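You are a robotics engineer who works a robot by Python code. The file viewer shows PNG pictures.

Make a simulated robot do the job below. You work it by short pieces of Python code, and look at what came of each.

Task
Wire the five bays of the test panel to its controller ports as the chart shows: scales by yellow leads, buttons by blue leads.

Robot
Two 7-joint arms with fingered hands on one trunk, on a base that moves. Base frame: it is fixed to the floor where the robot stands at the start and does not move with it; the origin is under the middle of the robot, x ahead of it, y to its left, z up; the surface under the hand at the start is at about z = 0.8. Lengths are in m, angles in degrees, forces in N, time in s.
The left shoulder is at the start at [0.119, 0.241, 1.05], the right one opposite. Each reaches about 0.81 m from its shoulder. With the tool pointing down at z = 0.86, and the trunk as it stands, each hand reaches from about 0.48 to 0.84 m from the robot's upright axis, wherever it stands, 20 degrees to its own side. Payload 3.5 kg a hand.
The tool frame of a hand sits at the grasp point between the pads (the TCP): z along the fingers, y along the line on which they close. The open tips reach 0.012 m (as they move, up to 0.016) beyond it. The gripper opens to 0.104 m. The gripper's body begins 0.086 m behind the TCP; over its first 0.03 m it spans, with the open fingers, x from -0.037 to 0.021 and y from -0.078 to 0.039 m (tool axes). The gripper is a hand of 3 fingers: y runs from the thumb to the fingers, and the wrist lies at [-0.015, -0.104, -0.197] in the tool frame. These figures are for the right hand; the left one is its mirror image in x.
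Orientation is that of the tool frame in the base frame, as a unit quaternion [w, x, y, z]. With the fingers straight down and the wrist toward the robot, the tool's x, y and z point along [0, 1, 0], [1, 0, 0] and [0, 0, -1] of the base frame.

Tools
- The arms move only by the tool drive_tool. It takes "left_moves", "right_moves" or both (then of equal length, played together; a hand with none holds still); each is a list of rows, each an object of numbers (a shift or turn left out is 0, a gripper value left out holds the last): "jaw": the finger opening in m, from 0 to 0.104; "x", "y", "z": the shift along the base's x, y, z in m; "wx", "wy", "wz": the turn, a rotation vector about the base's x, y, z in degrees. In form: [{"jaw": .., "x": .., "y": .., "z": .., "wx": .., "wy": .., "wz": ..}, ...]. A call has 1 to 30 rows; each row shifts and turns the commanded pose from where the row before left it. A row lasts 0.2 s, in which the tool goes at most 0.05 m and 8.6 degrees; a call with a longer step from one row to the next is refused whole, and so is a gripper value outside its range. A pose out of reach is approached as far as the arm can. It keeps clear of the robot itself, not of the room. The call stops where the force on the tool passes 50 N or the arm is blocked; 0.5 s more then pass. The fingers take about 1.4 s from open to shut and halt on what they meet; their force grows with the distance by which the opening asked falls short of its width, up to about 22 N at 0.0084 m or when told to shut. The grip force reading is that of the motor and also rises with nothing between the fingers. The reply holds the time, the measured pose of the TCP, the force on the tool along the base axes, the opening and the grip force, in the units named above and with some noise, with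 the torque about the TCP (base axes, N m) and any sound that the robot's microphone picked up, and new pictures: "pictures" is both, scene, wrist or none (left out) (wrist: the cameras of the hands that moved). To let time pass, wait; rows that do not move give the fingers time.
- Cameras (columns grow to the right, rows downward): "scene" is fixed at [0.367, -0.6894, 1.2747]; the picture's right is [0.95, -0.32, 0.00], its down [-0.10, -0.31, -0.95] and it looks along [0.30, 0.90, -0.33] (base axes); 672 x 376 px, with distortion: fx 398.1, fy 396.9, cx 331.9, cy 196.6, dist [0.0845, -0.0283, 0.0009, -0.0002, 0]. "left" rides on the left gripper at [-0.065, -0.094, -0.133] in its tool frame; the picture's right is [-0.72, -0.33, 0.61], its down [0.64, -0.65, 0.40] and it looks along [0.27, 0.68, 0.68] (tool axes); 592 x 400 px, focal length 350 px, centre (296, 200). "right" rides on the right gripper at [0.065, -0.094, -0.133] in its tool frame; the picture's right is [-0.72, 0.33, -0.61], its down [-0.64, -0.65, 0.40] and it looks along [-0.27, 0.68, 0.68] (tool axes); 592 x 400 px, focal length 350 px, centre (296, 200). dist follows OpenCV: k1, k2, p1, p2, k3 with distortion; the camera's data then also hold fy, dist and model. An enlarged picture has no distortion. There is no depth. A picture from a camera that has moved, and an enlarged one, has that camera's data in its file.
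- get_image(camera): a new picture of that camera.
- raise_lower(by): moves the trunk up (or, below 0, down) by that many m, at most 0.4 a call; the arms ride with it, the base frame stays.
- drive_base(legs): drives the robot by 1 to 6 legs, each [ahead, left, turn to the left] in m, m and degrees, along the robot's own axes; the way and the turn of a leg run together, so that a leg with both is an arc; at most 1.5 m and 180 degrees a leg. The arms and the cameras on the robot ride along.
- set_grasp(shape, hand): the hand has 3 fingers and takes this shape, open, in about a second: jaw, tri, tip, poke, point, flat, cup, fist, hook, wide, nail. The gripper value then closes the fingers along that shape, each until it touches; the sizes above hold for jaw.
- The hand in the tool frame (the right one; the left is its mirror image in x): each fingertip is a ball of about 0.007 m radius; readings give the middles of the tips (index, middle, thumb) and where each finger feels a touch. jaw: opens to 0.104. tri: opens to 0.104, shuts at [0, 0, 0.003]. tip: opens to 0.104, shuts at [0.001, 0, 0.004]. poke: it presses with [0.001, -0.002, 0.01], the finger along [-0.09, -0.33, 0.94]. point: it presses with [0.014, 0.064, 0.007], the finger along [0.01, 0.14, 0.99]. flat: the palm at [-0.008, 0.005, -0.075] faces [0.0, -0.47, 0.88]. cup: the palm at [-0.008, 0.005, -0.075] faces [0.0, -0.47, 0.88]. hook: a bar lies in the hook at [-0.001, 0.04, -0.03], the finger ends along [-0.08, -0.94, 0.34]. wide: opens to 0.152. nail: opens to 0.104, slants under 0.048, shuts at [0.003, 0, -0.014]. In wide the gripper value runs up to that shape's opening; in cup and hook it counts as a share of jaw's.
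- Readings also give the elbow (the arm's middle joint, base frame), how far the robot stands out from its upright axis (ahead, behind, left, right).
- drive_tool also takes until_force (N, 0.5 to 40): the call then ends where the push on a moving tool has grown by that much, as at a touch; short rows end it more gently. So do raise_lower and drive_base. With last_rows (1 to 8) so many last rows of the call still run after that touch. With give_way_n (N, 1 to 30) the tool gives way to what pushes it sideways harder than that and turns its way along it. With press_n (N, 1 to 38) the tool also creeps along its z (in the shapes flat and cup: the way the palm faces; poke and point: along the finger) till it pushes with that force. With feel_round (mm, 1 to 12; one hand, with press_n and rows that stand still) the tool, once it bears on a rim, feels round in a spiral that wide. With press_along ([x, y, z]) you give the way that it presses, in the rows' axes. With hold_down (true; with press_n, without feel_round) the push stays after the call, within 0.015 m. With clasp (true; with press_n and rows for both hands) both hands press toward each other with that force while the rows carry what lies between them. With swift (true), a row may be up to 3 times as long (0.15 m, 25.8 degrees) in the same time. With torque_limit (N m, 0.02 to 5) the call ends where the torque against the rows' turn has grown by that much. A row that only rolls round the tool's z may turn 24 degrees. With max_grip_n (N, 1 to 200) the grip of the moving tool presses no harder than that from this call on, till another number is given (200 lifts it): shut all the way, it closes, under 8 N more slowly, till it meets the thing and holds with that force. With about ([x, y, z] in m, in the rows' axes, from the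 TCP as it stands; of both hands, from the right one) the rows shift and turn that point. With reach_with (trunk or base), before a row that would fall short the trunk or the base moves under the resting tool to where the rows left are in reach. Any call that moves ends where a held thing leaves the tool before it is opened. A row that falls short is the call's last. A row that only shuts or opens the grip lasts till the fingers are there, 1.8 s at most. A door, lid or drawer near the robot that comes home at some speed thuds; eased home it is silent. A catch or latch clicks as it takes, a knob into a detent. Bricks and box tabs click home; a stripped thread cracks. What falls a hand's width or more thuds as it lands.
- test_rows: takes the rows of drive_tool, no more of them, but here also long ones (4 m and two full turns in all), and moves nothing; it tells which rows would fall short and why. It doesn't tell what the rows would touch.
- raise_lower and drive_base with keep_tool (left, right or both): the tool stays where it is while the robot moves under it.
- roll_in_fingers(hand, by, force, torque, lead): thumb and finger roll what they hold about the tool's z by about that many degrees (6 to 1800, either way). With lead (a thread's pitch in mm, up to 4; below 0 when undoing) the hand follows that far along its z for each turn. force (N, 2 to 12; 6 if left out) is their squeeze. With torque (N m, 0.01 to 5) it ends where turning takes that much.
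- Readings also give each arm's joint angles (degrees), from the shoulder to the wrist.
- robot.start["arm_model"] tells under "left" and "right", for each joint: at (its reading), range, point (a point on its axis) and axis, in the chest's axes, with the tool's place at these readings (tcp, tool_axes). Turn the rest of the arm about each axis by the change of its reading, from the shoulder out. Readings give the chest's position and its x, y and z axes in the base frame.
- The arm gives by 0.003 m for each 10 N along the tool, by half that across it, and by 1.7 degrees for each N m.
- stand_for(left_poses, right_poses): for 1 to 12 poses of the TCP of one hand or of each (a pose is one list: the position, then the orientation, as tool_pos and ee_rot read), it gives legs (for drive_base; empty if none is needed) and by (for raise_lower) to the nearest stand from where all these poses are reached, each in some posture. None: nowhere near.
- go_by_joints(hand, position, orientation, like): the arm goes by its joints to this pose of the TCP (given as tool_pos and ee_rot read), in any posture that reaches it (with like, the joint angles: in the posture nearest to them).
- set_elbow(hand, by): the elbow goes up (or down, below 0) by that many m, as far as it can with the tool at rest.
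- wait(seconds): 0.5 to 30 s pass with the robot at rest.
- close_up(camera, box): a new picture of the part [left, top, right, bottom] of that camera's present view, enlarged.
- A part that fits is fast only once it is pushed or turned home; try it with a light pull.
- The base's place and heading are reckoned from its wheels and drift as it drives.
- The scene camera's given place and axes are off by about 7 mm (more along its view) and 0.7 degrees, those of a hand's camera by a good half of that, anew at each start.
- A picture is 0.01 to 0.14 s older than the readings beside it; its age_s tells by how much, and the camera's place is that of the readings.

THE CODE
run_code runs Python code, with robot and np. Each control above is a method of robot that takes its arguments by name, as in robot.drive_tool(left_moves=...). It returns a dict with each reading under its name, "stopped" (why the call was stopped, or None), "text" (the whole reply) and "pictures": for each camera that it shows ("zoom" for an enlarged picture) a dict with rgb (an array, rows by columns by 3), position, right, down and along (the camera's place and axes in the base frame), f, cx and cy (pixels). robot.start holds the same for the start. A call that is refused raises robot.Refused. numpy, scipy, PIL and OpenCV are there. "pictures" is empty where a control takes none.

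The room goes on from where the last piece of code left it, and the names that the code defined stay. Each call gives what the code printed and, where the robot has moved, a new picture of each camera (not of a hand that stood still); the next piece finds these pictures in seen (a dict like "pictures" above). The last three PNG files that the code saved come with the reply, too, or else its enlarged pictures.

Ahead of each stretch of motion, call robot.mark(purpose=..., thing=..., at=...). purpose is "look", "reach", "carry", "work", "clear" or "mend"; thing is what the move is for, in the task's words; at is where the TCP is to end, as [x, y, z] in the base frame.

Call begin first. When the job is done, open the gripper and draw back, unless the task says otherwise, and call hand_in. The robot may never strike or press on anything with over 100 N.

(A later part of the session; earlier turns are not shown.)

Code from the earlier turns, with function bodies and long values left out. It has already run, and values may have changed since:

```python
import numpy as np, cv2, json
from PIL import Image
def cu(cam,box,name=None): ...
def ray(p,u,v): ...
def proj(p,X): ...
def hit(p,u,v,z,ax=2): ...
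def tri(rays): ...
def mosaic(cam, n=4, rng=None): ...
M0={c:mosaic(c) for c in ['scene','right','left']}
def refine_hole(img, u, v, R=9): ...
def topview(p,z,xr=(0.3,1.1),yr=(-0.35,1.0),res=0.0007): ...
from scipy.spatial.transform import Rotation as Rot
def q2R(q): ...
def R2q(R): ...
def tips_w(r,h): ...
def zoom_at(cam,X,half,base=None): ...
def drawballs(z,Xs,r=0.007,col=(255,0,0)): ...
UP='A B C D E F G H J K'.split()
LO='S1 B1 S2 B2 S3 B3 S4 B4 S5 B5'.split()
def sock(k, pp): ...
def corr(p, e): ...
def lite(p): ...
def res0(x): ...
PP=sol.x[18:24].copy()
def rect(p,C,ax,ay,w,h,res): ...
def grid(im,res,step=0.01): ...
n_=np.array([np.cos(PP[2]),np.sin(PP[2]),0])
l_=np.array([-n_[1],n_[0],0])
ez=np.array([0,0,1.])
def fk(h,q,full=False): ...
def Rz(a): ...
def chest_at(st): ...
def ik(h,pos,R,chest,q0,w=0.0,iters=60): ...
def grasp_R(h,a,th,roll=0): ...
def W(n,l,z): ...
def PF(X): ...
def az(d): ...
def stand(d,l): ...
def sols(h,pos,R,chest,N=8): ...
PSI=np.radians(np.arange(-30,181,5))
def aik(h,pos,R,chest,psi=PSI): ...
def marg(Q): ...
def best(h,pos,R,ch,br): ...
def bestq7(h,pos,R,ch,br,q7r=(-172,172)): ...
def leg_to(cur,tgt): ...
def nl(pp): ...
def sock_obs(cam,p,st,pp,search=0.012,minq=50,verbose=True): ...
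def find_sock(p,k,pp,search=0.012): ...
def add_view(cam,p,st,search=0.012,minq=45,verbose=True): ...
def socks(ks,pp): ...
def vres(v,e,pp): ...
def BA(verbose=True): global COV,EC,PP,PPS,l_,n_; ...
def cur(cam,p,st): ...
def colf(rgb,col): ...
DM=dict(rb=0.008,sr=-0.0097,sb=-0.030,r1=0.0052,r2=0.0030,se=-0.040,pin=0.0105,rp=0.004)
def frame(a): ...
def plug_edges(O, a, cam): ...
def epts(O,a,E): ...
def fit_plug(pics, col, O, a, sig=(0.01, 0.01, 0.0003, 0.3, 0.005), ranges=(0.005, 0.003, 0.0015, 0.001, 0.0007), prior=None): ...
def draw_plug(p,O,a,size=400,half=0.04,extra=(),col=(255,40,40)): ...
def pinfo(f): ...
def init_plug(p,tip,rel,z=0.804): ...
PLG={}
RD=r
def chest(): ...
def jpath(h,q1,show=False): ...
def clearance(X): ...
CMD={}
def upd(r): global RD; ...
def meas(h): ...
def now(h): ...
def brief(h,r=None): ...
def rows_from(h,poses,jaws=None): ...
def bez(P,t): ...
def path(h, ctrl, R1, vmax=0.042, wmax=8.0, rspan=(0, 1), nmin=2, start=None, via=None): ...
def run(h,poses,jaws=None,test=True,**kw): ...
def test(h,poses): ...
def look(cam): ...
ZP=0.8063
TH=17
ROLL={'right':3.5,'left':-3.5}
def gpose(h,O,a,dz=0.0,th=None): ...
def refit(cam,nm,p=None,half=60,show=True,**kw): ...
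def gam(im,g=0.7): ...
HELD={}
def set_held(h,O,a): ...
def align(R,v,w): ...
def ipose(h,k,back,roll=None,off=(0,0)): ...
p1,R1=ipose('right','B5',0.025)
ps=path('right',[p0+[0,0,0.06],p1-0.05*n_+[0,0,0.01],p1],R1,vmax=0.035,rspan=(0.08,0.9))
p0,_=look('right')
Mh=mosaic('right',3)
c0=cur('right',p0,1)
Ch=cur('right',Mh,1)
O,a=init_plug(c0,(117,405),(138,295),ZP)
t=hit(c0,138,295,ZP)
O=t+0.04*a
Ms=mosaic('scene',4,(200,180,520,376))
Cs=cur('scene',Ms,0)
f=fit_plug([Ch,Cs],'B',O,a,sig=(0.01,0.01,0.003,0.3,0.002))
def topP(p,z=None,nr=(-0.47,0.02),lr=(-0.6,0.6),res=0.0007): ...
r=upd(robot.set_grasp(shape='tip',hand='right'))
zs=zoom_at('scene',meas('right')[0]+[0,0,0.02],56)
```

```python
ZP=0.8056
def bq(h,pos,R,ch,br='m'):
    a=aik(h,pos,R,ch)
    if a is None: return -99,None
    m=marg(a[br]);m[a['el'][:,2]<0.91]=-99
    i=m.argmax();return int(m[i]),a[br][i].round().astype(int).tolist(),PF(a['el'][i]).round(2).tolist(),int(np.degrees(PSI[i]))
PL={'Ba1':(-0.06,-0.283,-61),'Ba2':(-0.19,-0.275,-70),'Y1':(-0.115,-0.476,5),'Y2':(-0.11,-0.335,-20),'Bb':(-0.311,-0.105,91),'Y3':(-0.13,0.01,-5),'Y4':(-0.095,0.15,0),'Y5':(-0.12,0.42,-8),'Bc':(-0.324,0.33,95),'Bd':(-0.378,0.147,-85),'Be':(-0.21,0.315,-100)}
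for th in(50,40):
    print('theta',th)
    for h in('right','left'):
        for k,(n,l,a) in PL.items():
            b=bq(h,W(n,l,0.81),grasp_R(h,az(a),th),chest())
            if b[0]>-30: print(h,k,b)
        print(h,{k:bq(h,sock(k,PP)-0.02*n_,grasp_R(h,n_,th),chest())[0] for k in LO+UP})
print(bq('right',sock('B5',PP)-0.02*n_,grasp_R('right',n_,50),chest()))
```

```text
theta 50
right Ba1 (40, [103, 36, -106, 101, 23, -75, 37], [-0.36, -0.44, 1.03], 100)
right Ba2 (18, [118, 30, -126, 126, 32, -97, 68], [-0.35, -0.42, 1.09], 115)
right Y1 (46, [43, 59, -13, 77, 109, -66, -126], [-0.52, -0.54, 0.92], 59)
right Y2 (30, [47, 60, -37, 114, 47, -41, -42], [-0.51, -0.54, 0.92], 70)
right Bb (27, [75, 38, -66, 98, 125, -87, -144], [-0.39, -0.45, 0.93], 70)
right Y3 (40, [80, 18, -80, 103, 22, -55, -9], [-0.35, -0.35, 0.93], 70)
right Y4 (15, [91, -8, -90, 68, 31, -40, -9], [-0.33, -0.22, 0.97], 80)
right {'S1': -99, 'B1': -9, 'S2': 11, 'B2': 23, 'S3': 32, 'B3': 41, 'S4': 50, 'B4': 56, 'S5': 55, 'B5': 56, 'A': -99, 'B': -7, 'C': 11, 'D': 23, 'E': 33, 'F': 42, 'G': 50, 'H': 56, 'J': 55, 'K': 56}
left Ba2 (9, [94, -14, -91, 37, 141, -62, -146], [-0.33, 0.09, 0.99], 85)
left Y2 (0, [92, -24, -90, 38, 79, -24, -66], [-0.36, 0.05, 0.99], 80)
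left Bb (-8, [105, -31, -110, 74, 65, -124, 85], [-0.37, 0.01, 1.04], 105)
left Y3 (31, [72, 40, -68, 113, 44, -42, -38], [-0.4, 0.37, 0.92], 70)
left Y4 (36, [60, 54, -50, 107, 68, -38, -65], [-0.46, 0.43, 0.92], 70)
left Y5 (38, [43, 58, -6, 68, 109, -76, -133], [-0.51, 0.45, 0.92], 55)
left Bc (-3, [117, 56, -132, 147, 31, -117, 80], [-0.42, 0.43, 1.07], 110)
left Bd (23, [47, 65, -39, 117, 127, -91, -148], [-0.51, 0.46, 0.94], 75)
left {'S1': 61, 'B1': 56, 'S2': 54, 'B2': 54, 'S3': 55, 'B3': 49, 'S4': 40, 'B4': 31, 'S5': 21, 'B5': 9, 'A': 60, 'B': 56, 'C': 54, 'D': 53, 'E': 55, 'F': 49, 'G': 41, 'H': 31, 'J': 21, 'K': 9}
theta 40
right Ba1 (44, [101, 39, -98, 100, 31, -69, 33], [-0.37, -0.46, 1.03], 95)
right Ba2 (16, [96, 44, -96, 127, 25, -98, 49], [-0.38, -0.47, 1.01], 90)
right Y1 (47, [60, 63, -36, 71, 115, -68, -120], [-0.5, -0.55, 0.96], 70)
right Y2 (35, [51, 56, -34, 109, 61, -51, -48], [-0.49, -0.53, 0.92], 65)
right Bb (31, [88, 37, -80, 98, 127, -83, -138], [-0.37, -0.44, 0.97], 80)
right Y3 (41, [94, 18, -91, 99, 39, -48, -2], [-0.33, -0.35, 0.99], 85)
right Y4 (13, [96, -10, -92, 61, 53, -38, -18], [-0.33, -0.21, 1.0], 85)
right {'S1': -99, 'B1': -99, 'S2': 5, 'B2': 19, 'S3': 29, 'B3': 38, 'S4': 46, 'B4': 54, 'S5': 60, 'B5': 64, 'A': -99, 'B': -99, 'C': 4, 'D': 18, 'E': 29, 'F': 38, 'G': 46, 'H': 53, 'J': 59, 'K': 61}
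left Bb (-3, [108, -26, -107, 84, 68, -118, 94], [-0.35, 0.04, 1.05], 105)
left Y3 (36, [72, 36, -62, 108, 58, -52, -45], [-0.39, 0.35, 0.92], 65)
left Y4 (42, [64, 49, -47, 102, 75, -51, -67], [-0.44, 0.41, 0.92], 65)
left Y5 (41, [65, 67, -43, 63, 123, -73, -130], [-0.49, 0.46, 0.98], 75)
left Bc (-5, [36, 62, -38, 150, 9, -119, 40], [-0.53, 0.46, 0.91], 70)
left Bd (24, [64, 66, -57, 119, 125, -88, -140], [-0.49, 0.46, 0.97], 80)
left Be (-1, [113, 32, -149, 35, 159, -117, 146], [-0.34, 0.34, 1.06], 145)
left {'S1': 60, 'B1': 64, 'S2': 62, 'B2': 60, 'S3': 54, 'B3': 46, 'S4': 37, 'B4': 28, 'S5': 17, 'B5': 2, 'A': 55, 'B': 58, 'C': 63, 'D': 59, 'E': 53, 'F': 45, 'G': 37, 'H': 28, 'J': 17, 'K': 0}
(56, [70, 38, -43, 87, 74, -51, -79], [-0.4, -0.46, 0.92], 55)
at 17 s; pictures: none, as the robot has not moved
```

```python
TH=50;ST=-0.018;ROLL={'right':0,'left':0};ZG=0.8100
def gpose(h,O,a,dz=0.0,th=None):
    a=np.array([a[0],a[1],0]);a/=np.linalg.norm(a)
    R=grasp_R(h,a,TH if th is None else th,ROLL[h]);return np.array([*(O+ST*a)[:2],ZG+dz]),R
def spheres(h,w):
    A=np.array([[0.001,w/2+0.006,0.003,0.008],[0.003,w/2+0.014,-0.010,0.011],[0.008,0.033+0.2*w,-0.032,0.012],[0.012,0.03,-0.078,0.013],
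    [-0.012,0.005,-0.027,0.011],[-0.014,0.028,-0.03,0.012],[-0.016,0.03,-0.078,0.013],[0,-w/2-0.006,0.003,0.008],[0.002,-w/2-0.015,-0.014,0.012],[0.004,-0.033-0.15*w,-0.045,0.013],[0.005,-0.035,-0.08,0.018],
    [-0.008,0,-0.095,0.028],[-0.01,-0.04,-0.12,0.028],[-0.015,-0.07,-0.15,0.04],[-0.015,-0.104,-0.197,0.058],[0.068,-0.104,-0.145,0.024]])
    if h=='left': A[:,0]*=-1
    return A
DONE={}
def check(h,poses,w0,w1=None,skip=()):
    w1=w0 if w1 is None else w1;out=[];prev=now(h)
    for i,(p,R) in enumerate(poses):
        w=w0+np.clip(w1-w0,-0.012*i,0.012*i);A=spheres(h,w);X=A[:,:3]@R.T+p
        c=clearance(X)-A[:,3];t=X[:,2]-A[:,3]-(ZP-0.0075);pl=1
        for k in DONE:
            if k in skip: continue
            D=X-sock(k,PP);s=np.clip(D@n_,-0.05,0);pl=min(pl,(np.linalg.norm(D-s[:,None]*n_,axis=1)-A[:,3]-0.008).min())
        out.append((c.min(),t.min(),t[11:].min(),pl))
    return 'min clear panel/table/body-table/plugs '+str((np.array(out).min(0)*1e3).round(0))
f=PLG['Ba1'];p1,R1=gpose('right',f['O'],f['a'],0.04);p0,_=now('right')
ps=path('right',[p0-0.045*n_+[0,0,0.01],p1-0.02*n_+[0,0,0.02],p1],R1,rspan=(0.05,1));print(len(ps),check('right',ps,0.1,0.026),test('right',ps))
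r=run('right',ps,[0.026]*len(ps));print(r['right_fingertips'])
im=refit('right','Ba1');Image.fromarray(im).save('a.png')
```

```text
11 min clear panel/table/body-table/plugs [  31.   41.   69. 1000.] every row is in reach
right fingertips at the last pose, as now bent (base frame): [[0.898, 0.095, 0.847], [0.831, 0.08, 0.886], [0.809, 0.022, 0.848]]
t 19.9 stopped None | PF [-0.0624 -0.2848  0.8512] F [-0.1 -0.2  0.1] w 0.0231 g 0.0 q [116, 35, -116, 104, 31, -73, 42] err [-0.7 -1.2  1.2] 0.2
   > right joints allow a turn about the tool's z of: [70.0, -120.0]
[[-0.0007, 0.0204, 0.0037], [-0.0095, -0.0041, -0.0466], [0.0001, -0.0206, 0.0034]]
Ba1 O [-0.0527 -0.2999  0.8056] az -61.0 pitch 0.0 n [24, 8, 10, 6] res [-0.01, -0.09, -0.0, -0.02] sd [0.5 0.3 0.2 0.6 0.3] moved [ 0.7 -0.   0.   0.1  0. ]
at 20 s; pictures: scene, right, a.png
```

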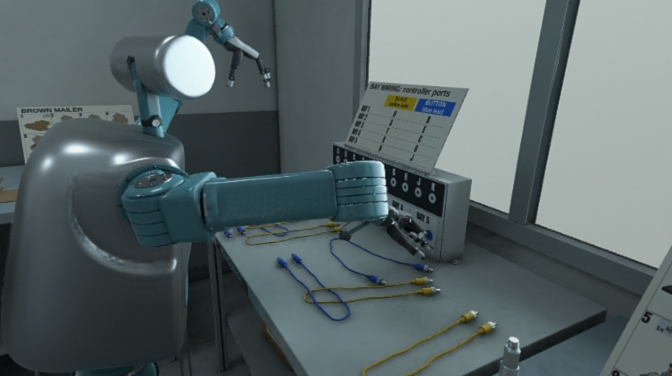

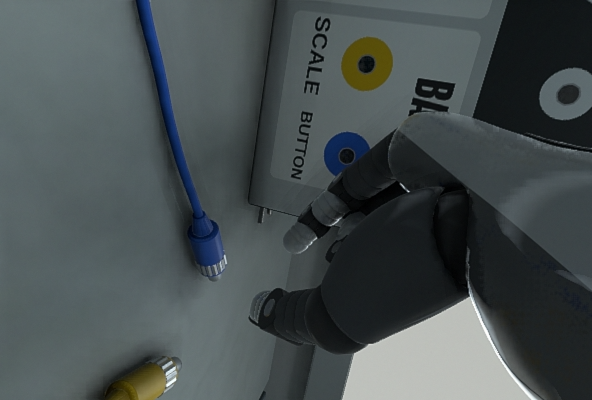

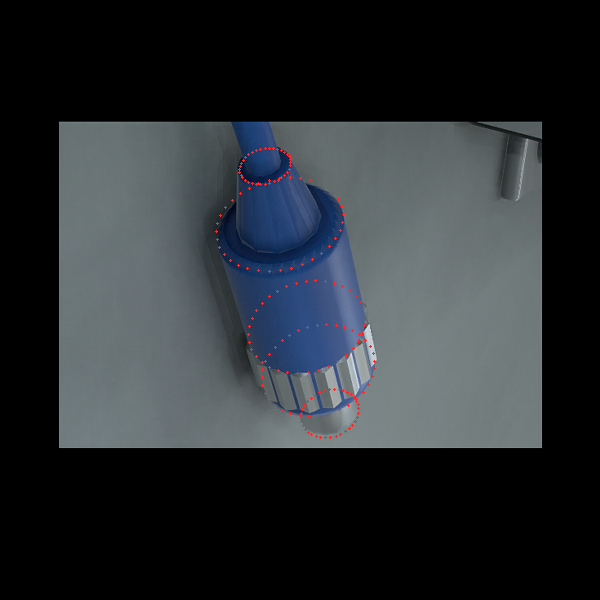

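```python
def now(h): return meas(h)
add_view('right',mosaic('right',2),1)
f=PLG['Ba1'];p,R=gpose('right',f['O'],f['a'],0.004)
ps=path('right',[p+[0,0,0.02],p],R,vmax=0.025,rspan=(0,0.6));r=run('right',ps)
pm,Rm=meas('right');ps=[(np.array([*(p[:2]),pm[2]-0.001*(i+1)]),R) for i in range(9)];r=run('right',ps,until_force=3.0);print(r['right_fingertips'],PF(p))
zs=zoom_at('scene',p,28);Image.fromarray(gam(zs['rgb'])).resize((1344,756),Image.BICUBIC).save('a.png')
```

```text
right J(0.5,0.5|57) S5(0.6,0.2|72) B5(0.5,0.1|46)
t 20.9 stopped None | PF [-0.0595 -0.2831  0.8138] F [-0.6  0.8 -0.2] w 0.0231 g 0.0 q [111, 33, -116, 100, 27, -72, 44] err [ 2.   1.  -0.2] 0.3
   > right joints allow a turn about the tool's z of: [130.0, -120.0]
t 22.6 stopped stopped in row 6 (right hand): the force on the tool changed by as much as was asked; the commanded pose now lies on the row's line, as far along as the tool got | PF [-0.0618 -0.2851  0.8086] F [ 0.6 -0.8  0.9] w 0.0269 g 0.2 q [111, 34, -116, 101, 26, -72, 45] 
   > right_touch: [-, -, [0.0028, -0.0234, 0.0112]]
   > right joints allow a turn about the tool's z of: [130.0, -120.0]
   > stopped in row 6 (right hand): the force on the tool changed by as much as was asked; the commanded pose now lies on the row's line, as far along as the tool got
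[[-0.0007, 0.0204, 0.0037], [-0.0095, -0.0041, -0.0466], [-0.0005, -0.0214, 0.002]] [-0.0614 -0.2841  0.814 ]
at 23 s; pictures: scene, right, a.png
```

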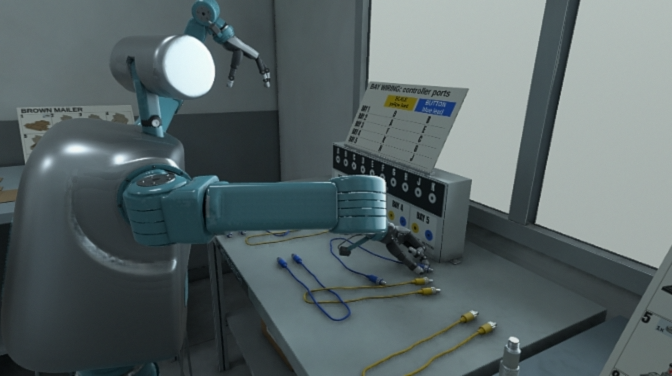

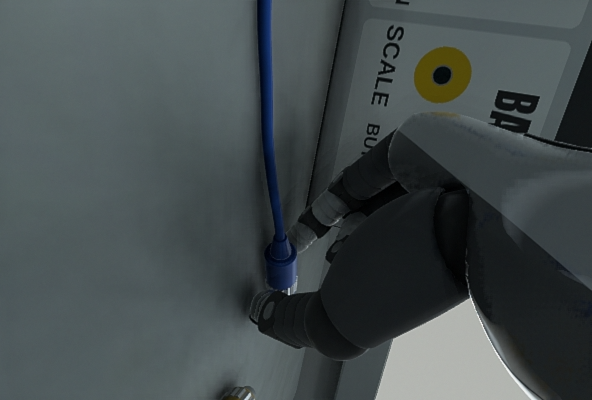

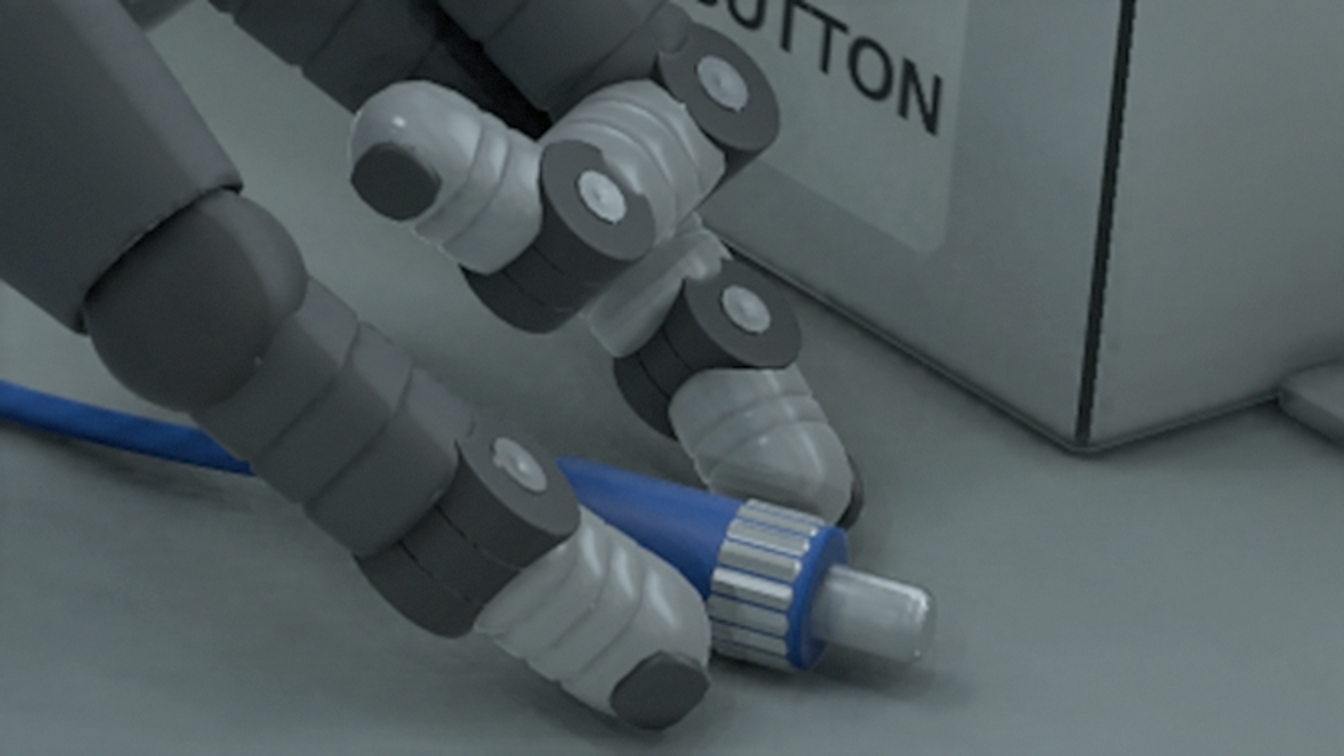

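```python
r=upd(robot.drive_tool(right_moves=[dict(jaw=0.0)],max_grip_n=8));CMD.pop('right',None);brief('right');print(r['right_fingertips'])
zs=zoom_at('scene',meas('right')[0],28);Image.fromarray(gam(zs['rgb'])).resize((1344,756),Image.BICUBIC).save('a.png')
p0,_=look('right');z=cur('right',zoom_at('right',meas('right')[0],55,p0),1);f=fit_plug([z,cur('scene',zs,0)],'B',PLG['Ba1']['O'],PLG['Ba1']['a'],sig=(0.003,0.003,0.002,0.1,0.1));print(pinfo(f))
Image.fromarray(np.hstack([draw_plug(q,f['O'],f['a'],700,0.035) for q in(z,cur('scene',zs,0))])).save('b.png');set_held('right',f['O'],f['a']);print(HELD)
```

```text
t 23.3 stopped None | PF [-0.0616 -0.2843  0.8116] F [0.  1.1 2. ] w 0.0072 g 1.6 q [111, 34, -116, 101, 26, -72, 45] 
   > right_touch: [[0.0014, 0.011, 0.01], -, [0.0009, -0.0124, 0.0057]]
   > right joints allow a turn about the tool's z of: [130.0, -120.0]
[[-0.0001, 0.0134, 0.0047], [-0.0095, -0.0041, -0.0466], [0.0005, -0.0157, 0.0031]]
O [-0.0547 -0.3004  0.8057] az -60.4 pitch 0.0 n [18, 5, 6, 6] res [0.02, -0.04, 0.01, 0.03] sd [0.4 0.2 0.1 2.6 1.3]
{'right': (array([-0.0067, -0.0018,  0.0171]), array([-0.6417,  0.0084,  0.7669]))}
at 23 s; pictures: scene, right, a.png, b.png
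```

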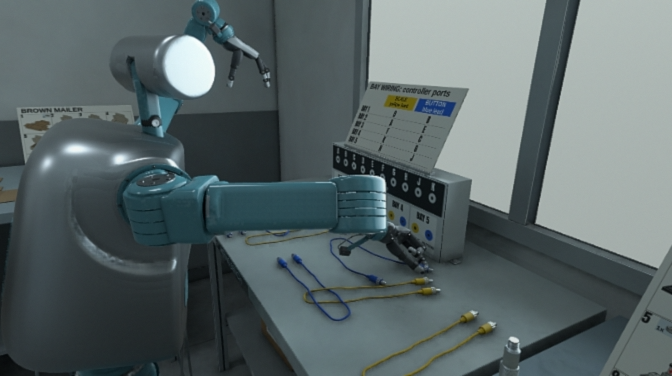

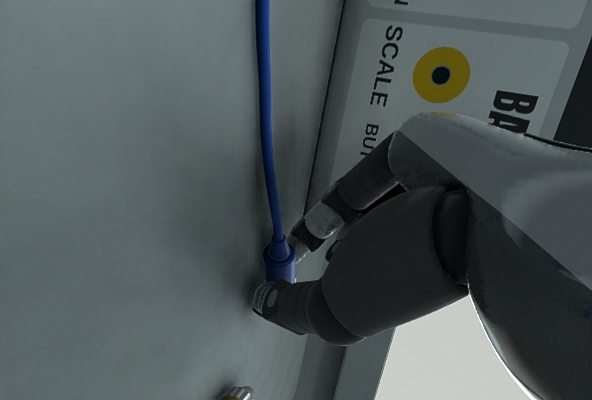

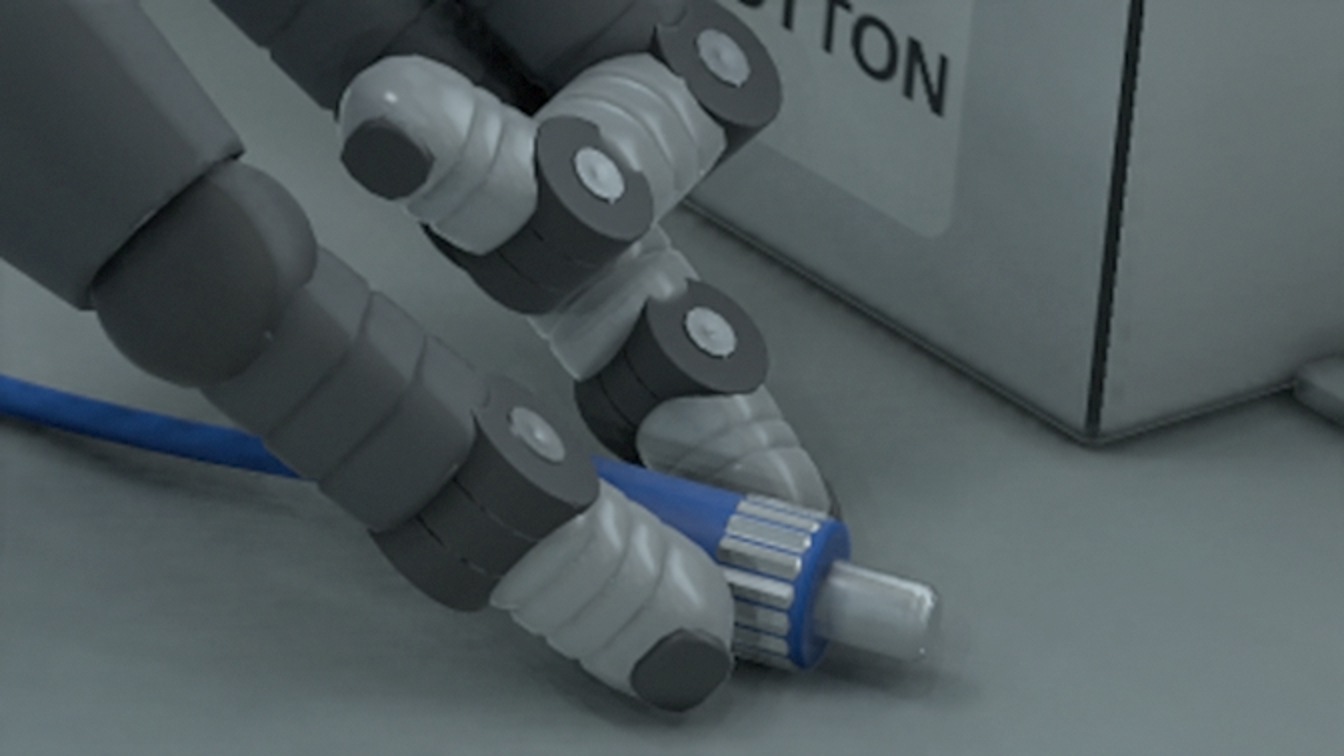

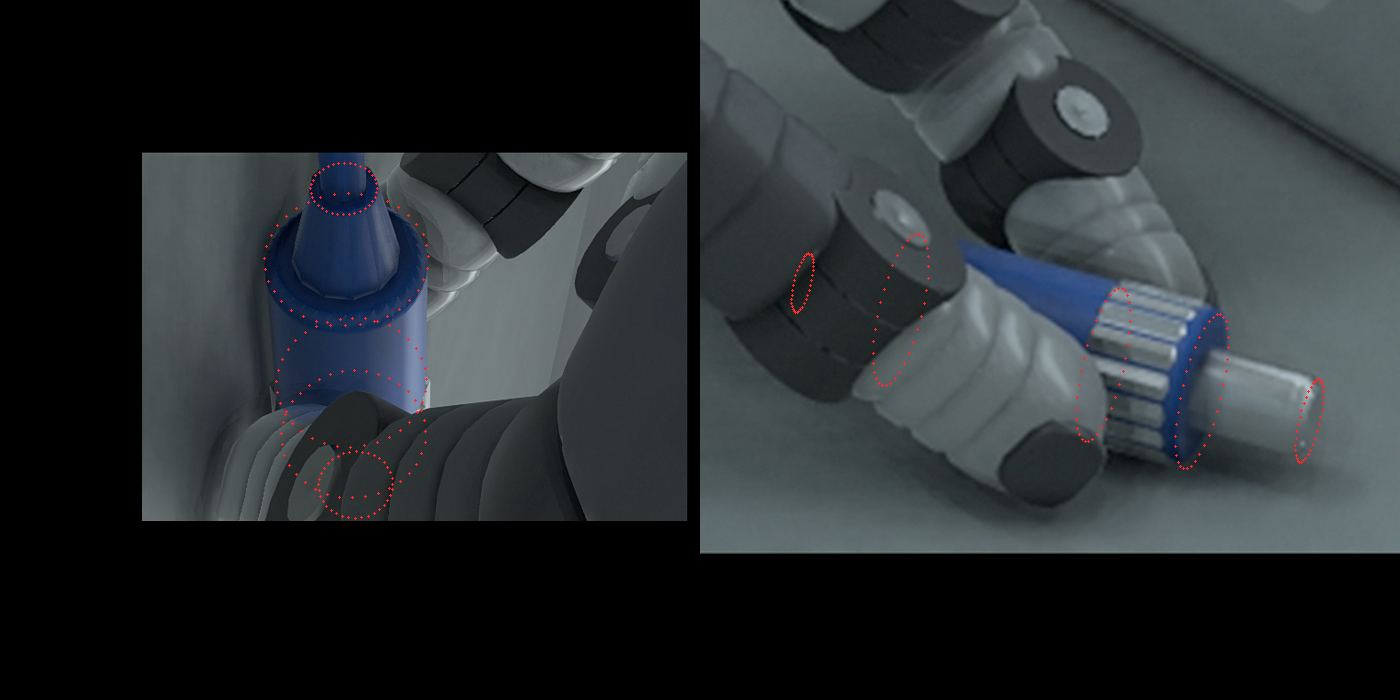

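```python
pm,Rm=meas('right')
rows=[dict(jaw=0.02),dict(z=-0.002),dict(z=-0.0015),dict(),dict(jaw=0.0),dict(),dict()]
r=upd(robot.drive_tool(right_moves=rows,max_grip_n=8));brief('right');print(r['right_fingertips'],r['right_ft_torque'])
zs=zoom_at('scene',meas('right')[0],28);Image.fromarray(gam(zs['rgb'])).resize((1344,756),Image.BICUBIC).save('a.png')
p0,_=look('right');z=cur('right',zoom_at('right',meas('right')[0]-0.005*f['a'],60,p0),1);f=fit_plug([z,cur('scene',zs,0)],'B',f['O'],f['a'],sig=(0.003,0.003,0.002,0.1,0.1));print(pinfo(f))
Image.fromarray(np.hstack([draw_plug(q,f['O'],f['a'],700,0.035) for q in(z,cur('scene',zs,0))])).save('b.png');set_held('right',f['O'],f['a']);print(HELD)
print('tips z over plug axis',(tips_w(RD,'right')[[0,2],2]-(f['O']+ST*f['a'])[2])*1e3)
```

```text
t 26.0 stopped None | PF [-0.0606 -0.284   0.8089] F [0.8 1.2 7.6] w 0.0146 g 8.3 q [110, 34, -116, 101, 25, -72, 45] 
   > right_touch: [[0.0021, 0.0123, 0.0081], -, [-0.0005, -0.0063, 0.0018]]
   > right joints allow a turn about the tool's z of: [130.0, -120.0]
[[-0.0007, 0.0134, 0.0033], [-0.0089, -0.0032, -0.0576], [-0.0002, -0.012, 0.0012]] [0.04, -0.08, 0.04]
O [-0.0517 -0.2983  0.8062] az -61.5 pitch 1.0 n [18, 2, 4, 3] res [0.04, 0.07, -0.01, -0.49] sd [0.6 0.4 0.2 3.4 1.6]
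{'right': (array([-0.0086,  0.0007,  0.0146]), array([-0.6531, -0.0101,  0.7572]))}
tips z over plug axis [1.5991 2.1825]
at 26 s; pictures: scene, right, a.png, b.png
```

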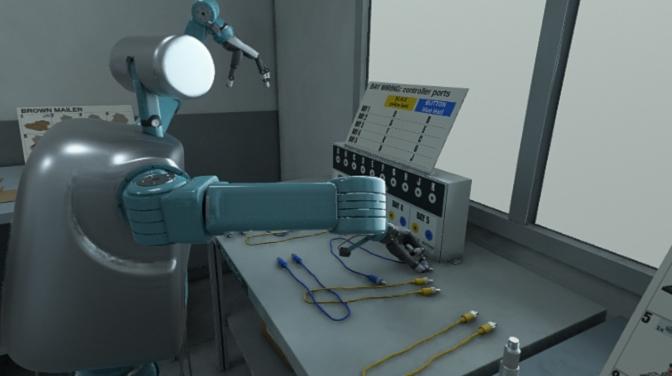

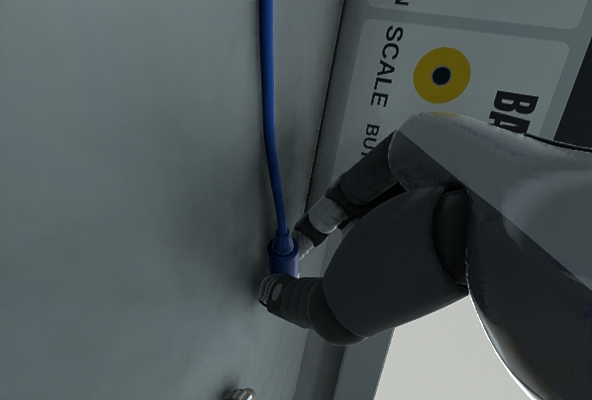

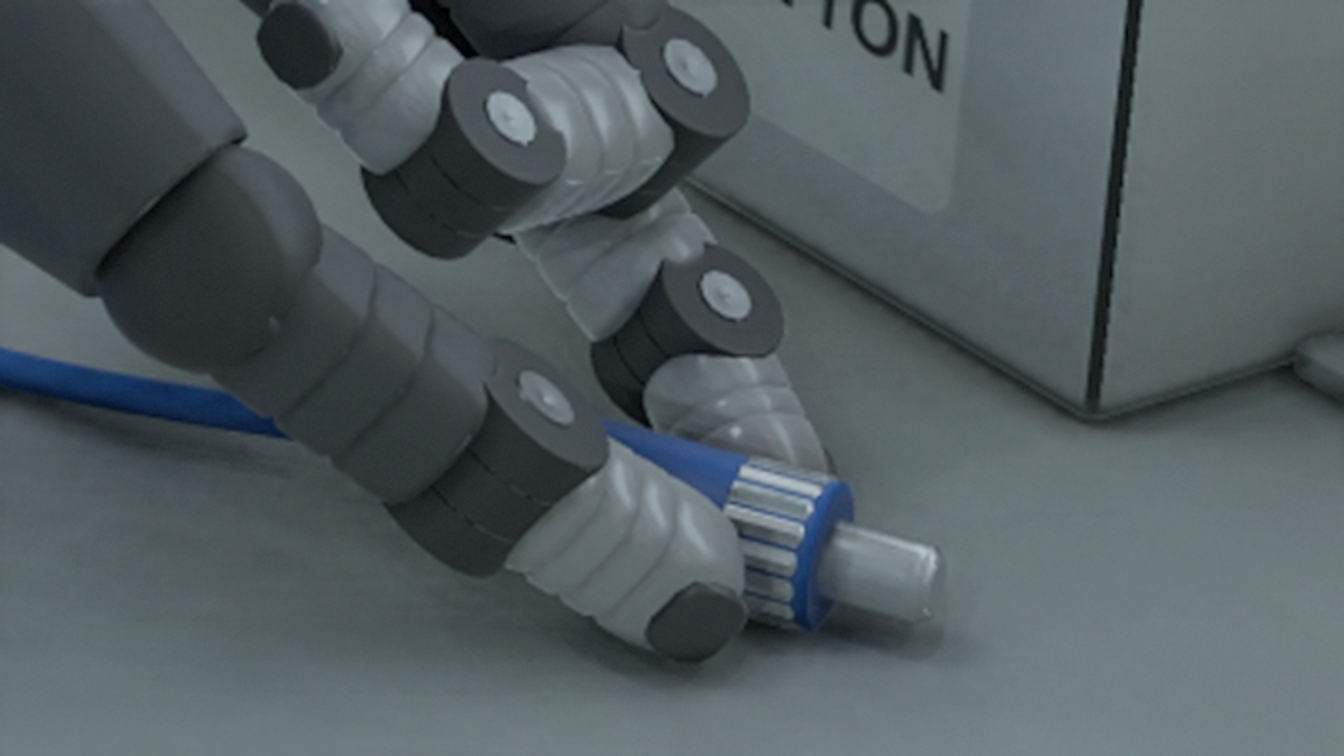

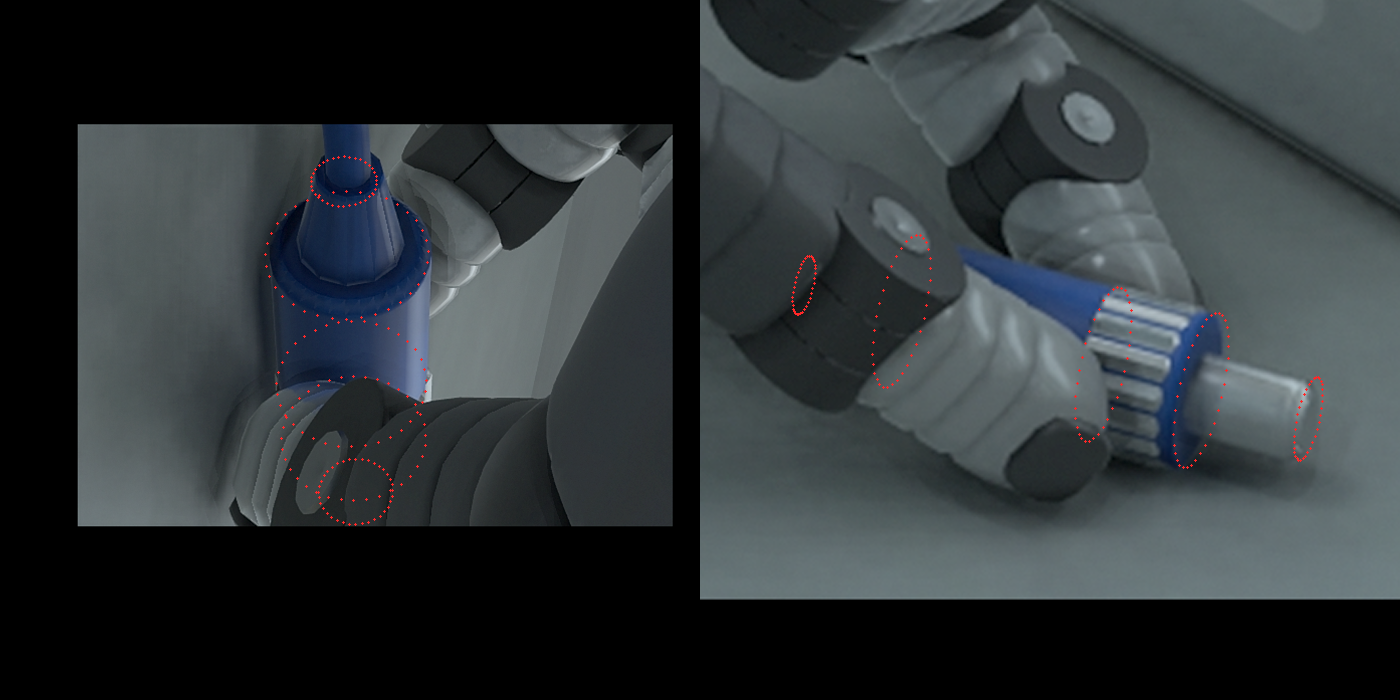

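```python
p1,R1=ipose('right','B5',0.022);p0,_=now('right')
ps=path('right',[p0+[0,0,0.045],p1-0.04*n_+[0,0,0.005],p1],R1,vmax=0.035,rspan=(0.1,0.92));print(len(ps),check('right',ps,0.015),test('right',ps))
robot.mark(purpose='carry',thing='blue lead plug to bay 5 button socket',at=ipose('right','B5',0)[0].tolist())
r=run('right',ps);print(r['right_fingertips'])
zs=zoom_at('scene',meas('right')[0],28);Image.fromarray(gam(zs['rgb'])).resize((1344,756),Image.BICUBIC).save('a.png')
p0,_=look('right');z=cur('right',zoom_at('right',meas('right')[0]-0.005*n_,60,p0),1);Image.fromarray(gam(z['rgb'])).resize((1184,800),Image.BICUBIC).save('b.png')
```

```text
11 min clear panel/table/body-table/plugs [  28.   14.   39. 1000.] every row is in reach
right fingertips at the last pose, as now bent (base frame): [[0.865, 0.125, 0.856], [0.827, 0.102, 0.903], [0.869, 0.1, 0.858]]
t 28.9 stopped None | PF [-0.0401 -0.2358  0.8582] F [ 0.9 -0.2 -0.7] w 0.0118 g 3.4 q [135, 36, -146, 92, 45, 9, 4] err [-1.4 -0.9 -3.5] 0.8
   > right_touch: [[0.0013, 0.008, 0.0038], -, [-0.0002, -0.006, 0.0033]]
   > right joints allow a turn about the tool's z of: [280.0, 0.0]
[[0.0008, 0.0142, 0.0044], [-0.0083, -0.0027, -0.0549], [0.0, -0.0127, 0.0035]]
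at 29 s; pictures: scene, right, a.png, b.png
```

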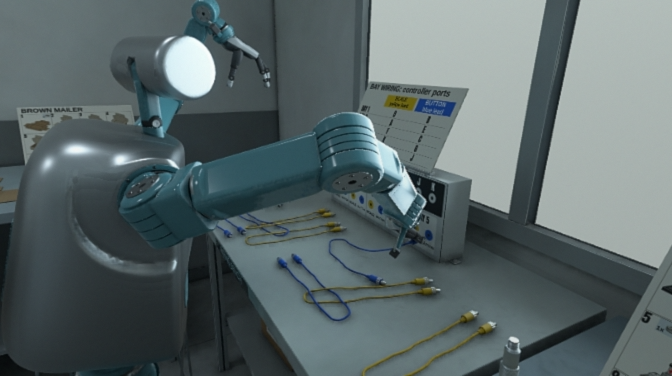

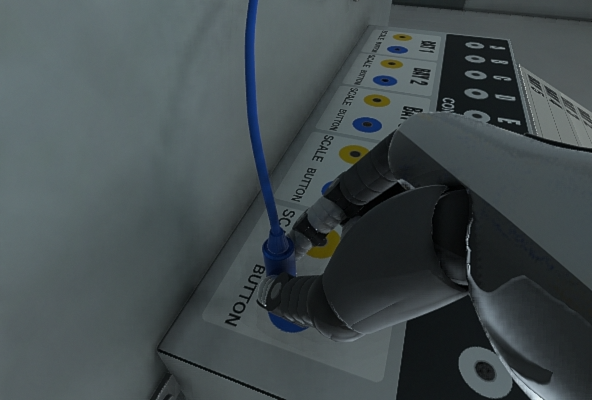

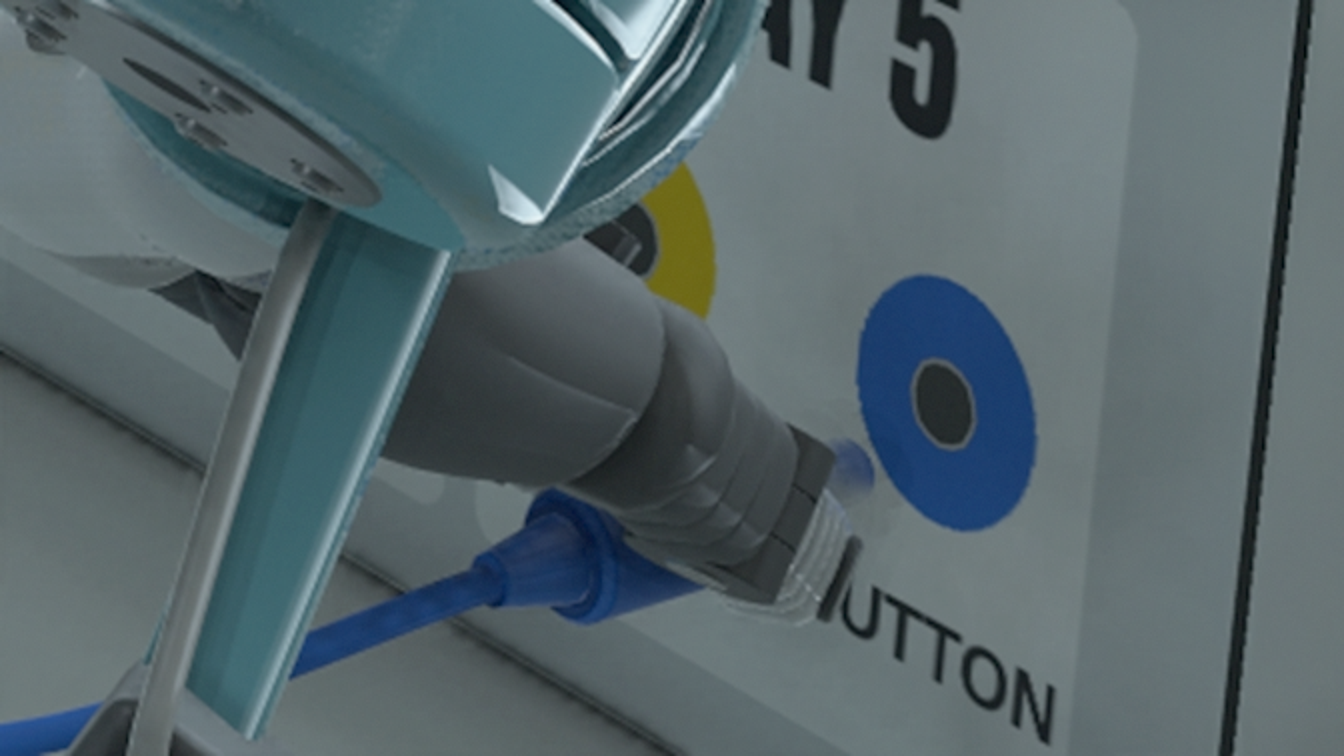

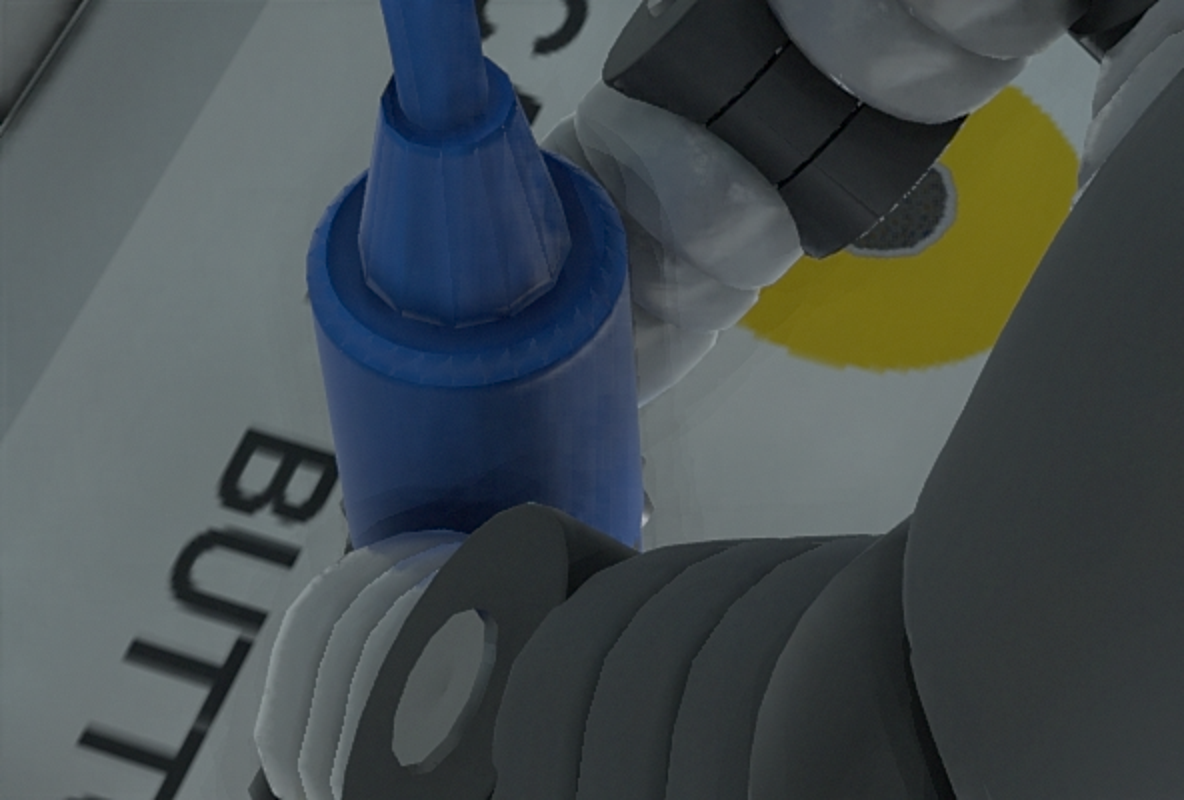

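```python
DM.update(r1=0.00497,r2=0.003,sc=-0.029,rc=0.0064)
def plug_edges(O,a,cam,fine=False):
    u,v=frame(a);c=cam-O;cu_,cv_,ca=c@u,c@v,c@a;ph0=np.arctan2(cv_,cu_);rho=np.hypot(cu_,cv_);E=[]
    rear=ca<-0.03;steep=rear and (-ca-0.03)>0.6*rho
    for sg in(-1,1):
        ph=ph0+sg*np.arccos(min(1,DM['rb']/rho))
        for s in np.linspace(DM['sb']+0.002,DM['sr']-0.002,12): E.append((s,DM['rb'],ph,0,0))
        for s in np.linspace(DM['se']+0.0005,DM['sb']-(0.007 if steep else 0.003),5):
            t=(s-DM['sb'])/(DM['se']-DM['sb']);r=DM['r1']*(1-t)+DM['r2']*t;k=(DM['r1']-DM['r2'])/(DM['sb']-DM['se'])
            E.append((s,r,ph0+sg*np.arccos(np.clip((r+k*(ca-s))/rho,-1,1)),0,1))
    for d in np.linspace(-1.2,1.2,11): E.append((DM['sr'],DM['rb'] if rear else DM['rb']+0.0003,ph0+d,1,2))
    for d in(-1.4,-1.25,-1.1,-0.95,-0.8,0.8,0.95,1.1,1.25,1.4):
        if abs(d)>0.9 or steep: E.append((DM['sc'] if steep else DM['sb']+0.0003,DM['rb'] if steep else DM['rb']-0.0004,ph0+d+(np.pi if rear else 0),-1,3))
    if steep:
        for d in(-1.2,-1.0,-0.8,0.8,1.0,1.2): E.append((DM['se'],DM['r2'],ph0+d+np.pi,-1,3))
        if fine:
            for d in np.linspace(-1.1,1.1,11):
                E.append((DM['sc'],DM['rb'],ph0+d,1,4));E.append((DM['sb'],DM['r1']*0.985,ph0+d,1,5));E.append((DM['se'],DM['r2']*0.985,ph0+d,1,6))
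    return np.array(E)
def fit_plug(pics,col,O,a,sig=(0.01,0.01,0.0003,0.3,0.005),ranges=(0.005,0.003,0.0015,0.001,0.0007,0.0004,0.0003),extra=None):
    a0=np.array(a,float);a0/=np.linalg.norm(a0);u0,v0=frame(a0);C0=np.array(O)-0.018*a0
    def pose(x):
        aa=a0+x[3]*u0+x[4]*v0;aa/=np.linalg.norm(aa);return C0+x[0]*a0+x[1]*u0+x[2]*v0+0.018*aa,aa
    x=np.zeros(5);F=[]
    for p in pics:
        uv=proj(p,C0);k=p['f']/np.linalg.norm(C0-p['position']);m=int(0.05*k)
        x0,y0=max(0,int(uv[0])-m),max(0,int(uv[1])-m);sub=p['rgb'][y0:max(y0+1,int(uv[1])+m),x0:max(x0+1,int(uv[0])+m)]
        F.append((np.clip(cv2.GaussianBlur(colf(sub,col),(0,0),0.8),0,1),np.array([x0,y0]),k,cv2.GaussianBlur(sub.astype(np.float32),(0,0),1.0)) if sub.size>300 else None)
    for rg in ranges:
        O1,a1=pose(x);Ms=[]
        for p,Fk in zip(pics,F):
            if Fk is None: continue
            f,off,k,rgb=Fk;E=plug_edges(O1,a1,p['position'],fine=(rg<0.0008 and k>6000));X,rad,tan=epts(O1,a1,E);uv=proj(p,X)
            tdir=np.where(E[:,3:4]==0,a1,tan);odir=np.where(E[:,3:4]==0,rad,E[:,3:4]*a1)
            t2=proj(p,X+1e-4*tdir)-uv;nn=np.c_[-t2[:,1],t2[:,0]];nn/=np.linalg.norm(nn,axis=1)[:,None]
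            nn*=np.sign(((proj(p,X+1e-4*odir)-uv)*nn).sum(1))[:,None]
            w=max(1.5,0.0004*k);ts=np.arange(-rg*k-w,rg*k+w,0.25)
            Q=((uv-off)[:,None]+ts[None,:,None]*nn[:,None]).astype(np.float32)
            pr=cv2.remap(f,Q[...,0],Q[...,1],cv2.INTER_LINEAR,borderMode=cv2.BORDER_REPLICATE)
            pc=cv2.remap(rgb,Q[...,0],Q[...,1],cv2.INTER_LINEAR,borderMode=cv2.BORDER_REPLICATE)
            j=int(w*4);idx=[];tt=[]
            for i in range(len(E)):
                if E[i,4]>=4:
                    if pr[i].min()<0.3: continue
                    g=np.linalg.norm(pc[i,8:]-pc[i,:-8],axis=1);tc=ts[4:-4];g=g*np.exp(-0.5*(tc/(rg*k))**2);b=g.argmax()
                    if g[b]>2.5: idx.append(i);tt.append(tc[b])
                    continue
                g=pr[i,:-2*j]-pr[i,2*j:]
                if len(g)<3: continue
                b=(g-0.15*np.abs(ts[j:-j])/(rg*k)).argmax()
                if g[b]<0.4: continue
                seg=pr[i,b:b+2*j+1];frac=np.clip((seg-seg[-1])/(seg[0]-seg[-1]),0,1).mean()
                idx.append(i);tt.append(ts[b]+frac*2*j*0.25)
            if idx: Ms.append((p,E[idx],uv[idx]+np.array(tt)[:,None]*nn[idx],nn[idx],k))
        if not Ms: return None
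        sc0=np.concatenate([np.full(len(m[1]),max(0.00012 if m[4]>6000 else 0.0004,rg/4)) for m in Ms]);s0=np.concatenate([np.full(len(m[1]),0.0002 if m[4]>6000 else 0.0007) for m in Ms])
        def fr(x):
            O2,a2=pose(x);return np.concatenate([((proj(p,epts(O2,a2,E)[0])-m)*nn).sum(1)/k for p,E,m,nn,k in Ms])
        for it in range(6):
            r=fr(x);J=np.stack([(fr(x+1e-6*np.eye(5)[i])-r)/1e-6 for i in range(5)],1)
            wt=1/(1+(r/sc0)**2)/s0**2;Pm=np.diag(1/np.array(sig)**2)
            Hh=J.T@(wt[:,None]*J)+Pm;gr=J.T@(wt*r)+Pm@x
            if extra is not None:
                e=extra(*pose(x));Je=np.stack([(extra(*pose(x+1e-6*np.eye(5)[i]))-e)/1e-6 for i in range(5)],1);Hh=Hh+Je.T@Je;gr=gr+Je.T@e
            x=x-np.linalg.solve(Hh,gr)
    O1,a1=pose(x);r=fr(x);typ=np.concatenate([m[1][:,4] for m in Ms]);good=np.abs(r)<2*sc0
    return dict(O=O1,a=a1,x=x,n=[int((good&(typ==t)).sum()) for t in range(7)],res=[float(np.round(np.median(r[typ==t])*1e3,2)) if (typ==t).any() else None for t in range(7)],sd=np.sqrt(np.diag(np.linalg.inv(Hh))),Ms=Ms)
def draw_plug(p,O,a,size=400,half=0.04,extra=(),col=(255,40,40),f=None):
    C=O-0.015*a;uv=proj(p,C);k=p['f']/np.linalg.norm(C-p['position']);s=size/(2*half*k)
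    M=np.array([[s,0,size/2-s*uv[0]],[0,s,size/2-s*uv[1]]]);im=gam(cv2.warpAffine(p['rgb'],M,(size,size),flags=cv2.INTER_CUBIC),0.7)
    u,v=frame(a);t=np.linspace(0,2*np.pi,36,endpoint=False)[:,None]
    for ss_,r in[(DM['pin'],DM['rp']),(0,DM['rb']),(DM['sr'],DM['rb']),(DM['sc'],DM['rb']),(DM['sb'],DM['r1']),(DM['se'],DM['r2'])]:
        for q in proj(p,O+ss_*a+r*(np.cos(t)*u+np.sin(t)*v))@M[:,:2].T+M[:,2]: cv2.circle(im,(int(round(q[0])),int(round(q[1]))),1 if size>500 else 0,col,-1)
    if f is not None:
        for m in f['Ms']:
            if m[0] is p:
                for q in m[2]@M[:,:2].T+M[:,2]: cv2.circle(im,(int(round(q[0])),int(round(q[1]))),1,(0,255,0),-1)
    for X in extra:
        q=proj(p,X)@M[:,:2].T+M[:,2];cv2.drawMarker(im,(int(round(q[0])),int(round(q[1]))),(0,255,255),cv2.MARKER_CROSS,12,1)
    return im
def held_w(h):
    p,R=meas(h);return p+R@HELD[h][0],R@HELD[h][1]
def pinch_extra(h,s=0.0004):
    T=tips_w(RD,h);M=(T[0]+T[2])/2;y=(T[0]-T[2])/np.linalg.norm(T[0]-T[2])
    return lambda O,a: np.array([(O+((M-O)@a)*a-M)@y/s])
add_view('right',mosaic('right',3),1,search=0.005);BA()
p0,_=look('right');O,a=held_w('right');z=cur('right',zoom_at('right',O-0.026*a,55,p0),1);zs=cur('scene',zoom_at('scene',O-0.015*a,28),0)
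for pics,ex in(([z],None),([z],pinch_extra('right')),([z,zs],pinch_extra('right'))):
    f=fit_plug(pics,'B',O,a,sig=(0.003,0.002,0.002,0.08,0.15),extra=ex);print(pinfo(f),'tip-socket',((f['O']+DM['pin']*f['a']-sock('B5',PP))@np.stack([n_,l_,ez],1)*1e3).round(1))
Image.fromarray(np.hstack([draw_plug(q,f['O'],f['a'],850,0.032,[sock('B5',PP)],f=f) for q in(z,zs)])).save('a.png')
```

```text
right A(-0.8,0.1|62) B(-0.8,0.0|61) C(-0.6,0.0|67) D(-0.7,-0.1|69) E(-0.7,-0.1|52) K(-0.9,-0.4|63) S1(-0.4,0.1|60) B1(-0.4,-0.0|61) S2(-0.2,-0.1|64) B2(-0.1,-0.2|71) S3(-0.3,-0.2|70) B3(-0.4,-0.3|72) S4(-0.4,-0.4|49)
E mm/mrad
 [[ -1.2  -2.5  -1.5   5.3  -1.4 -10.7]
 [ -0.2  -0.2   3.4  -4.    0.7  -8.4]
 [ -0.5  -3.3  -3.8   6.4  -5.3  -8.7]] 
sd [1.  0.6 0.8 0.5 1.  0.7 0.3 0.3 0.3 0.8 0.5 0.6 0.5 0.5 0.5 1.2 0.9 0.8]
PP [0.8612 0.3506 0.1832 0.8585 0.1    0.052 ] 10.5 sd [0.3 0.3 0.9] [0.32 0.08 0.03]
fix [-1.1 -1.3 -0.1 -0.2 -1.3 -0.2  1.4  1.9  0.9  0.6  1.2  0.1 -0.1  0.7 -0.5  0.4 -0.8 -0.5 -0.5  0.3] views [0.4 0.7 0.4 0.2 0.6 1.  0.4 0.6 0.4]
O [-0.023  -0.2349  0.8529] az -0.2 pitch 2.3 n [21, 10, 1, 16, 9, 8, 10] res [0.02, 0.04, -0.05, 0.01, -0.1, 0.03, 0.01] sd [0.5 0.4 0.2 0.5 0.3] tip-socket [-12.5  -1.   -5.1]
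O [-0.0232 -0.2352  0.8531] az -0.3 pitch 2.4 n [21, 10, 1, 16, 8, 8, 10] res [0.03, 0.05, -0.03, 0.02, -0.09, 0.04, -0.01] sd [0.4 0.3 0.1 0.5 0.3] tip-socket [-12.7  -1.3  -5. ]
O [-0.0234 -0.2352  0.8531] az -0.2 pitch 2.4 n [32, 20, 1, 32, 9, 8, 9] res [0.03, 0.06, -0.03, 0.01, -0.09, 0.04, 0.01] sd [0.3 0.2 0.1 0.4 0.3] tip-socket [-12.9  -1.3  -5. ]
at 29 s; pictures: a.png
```

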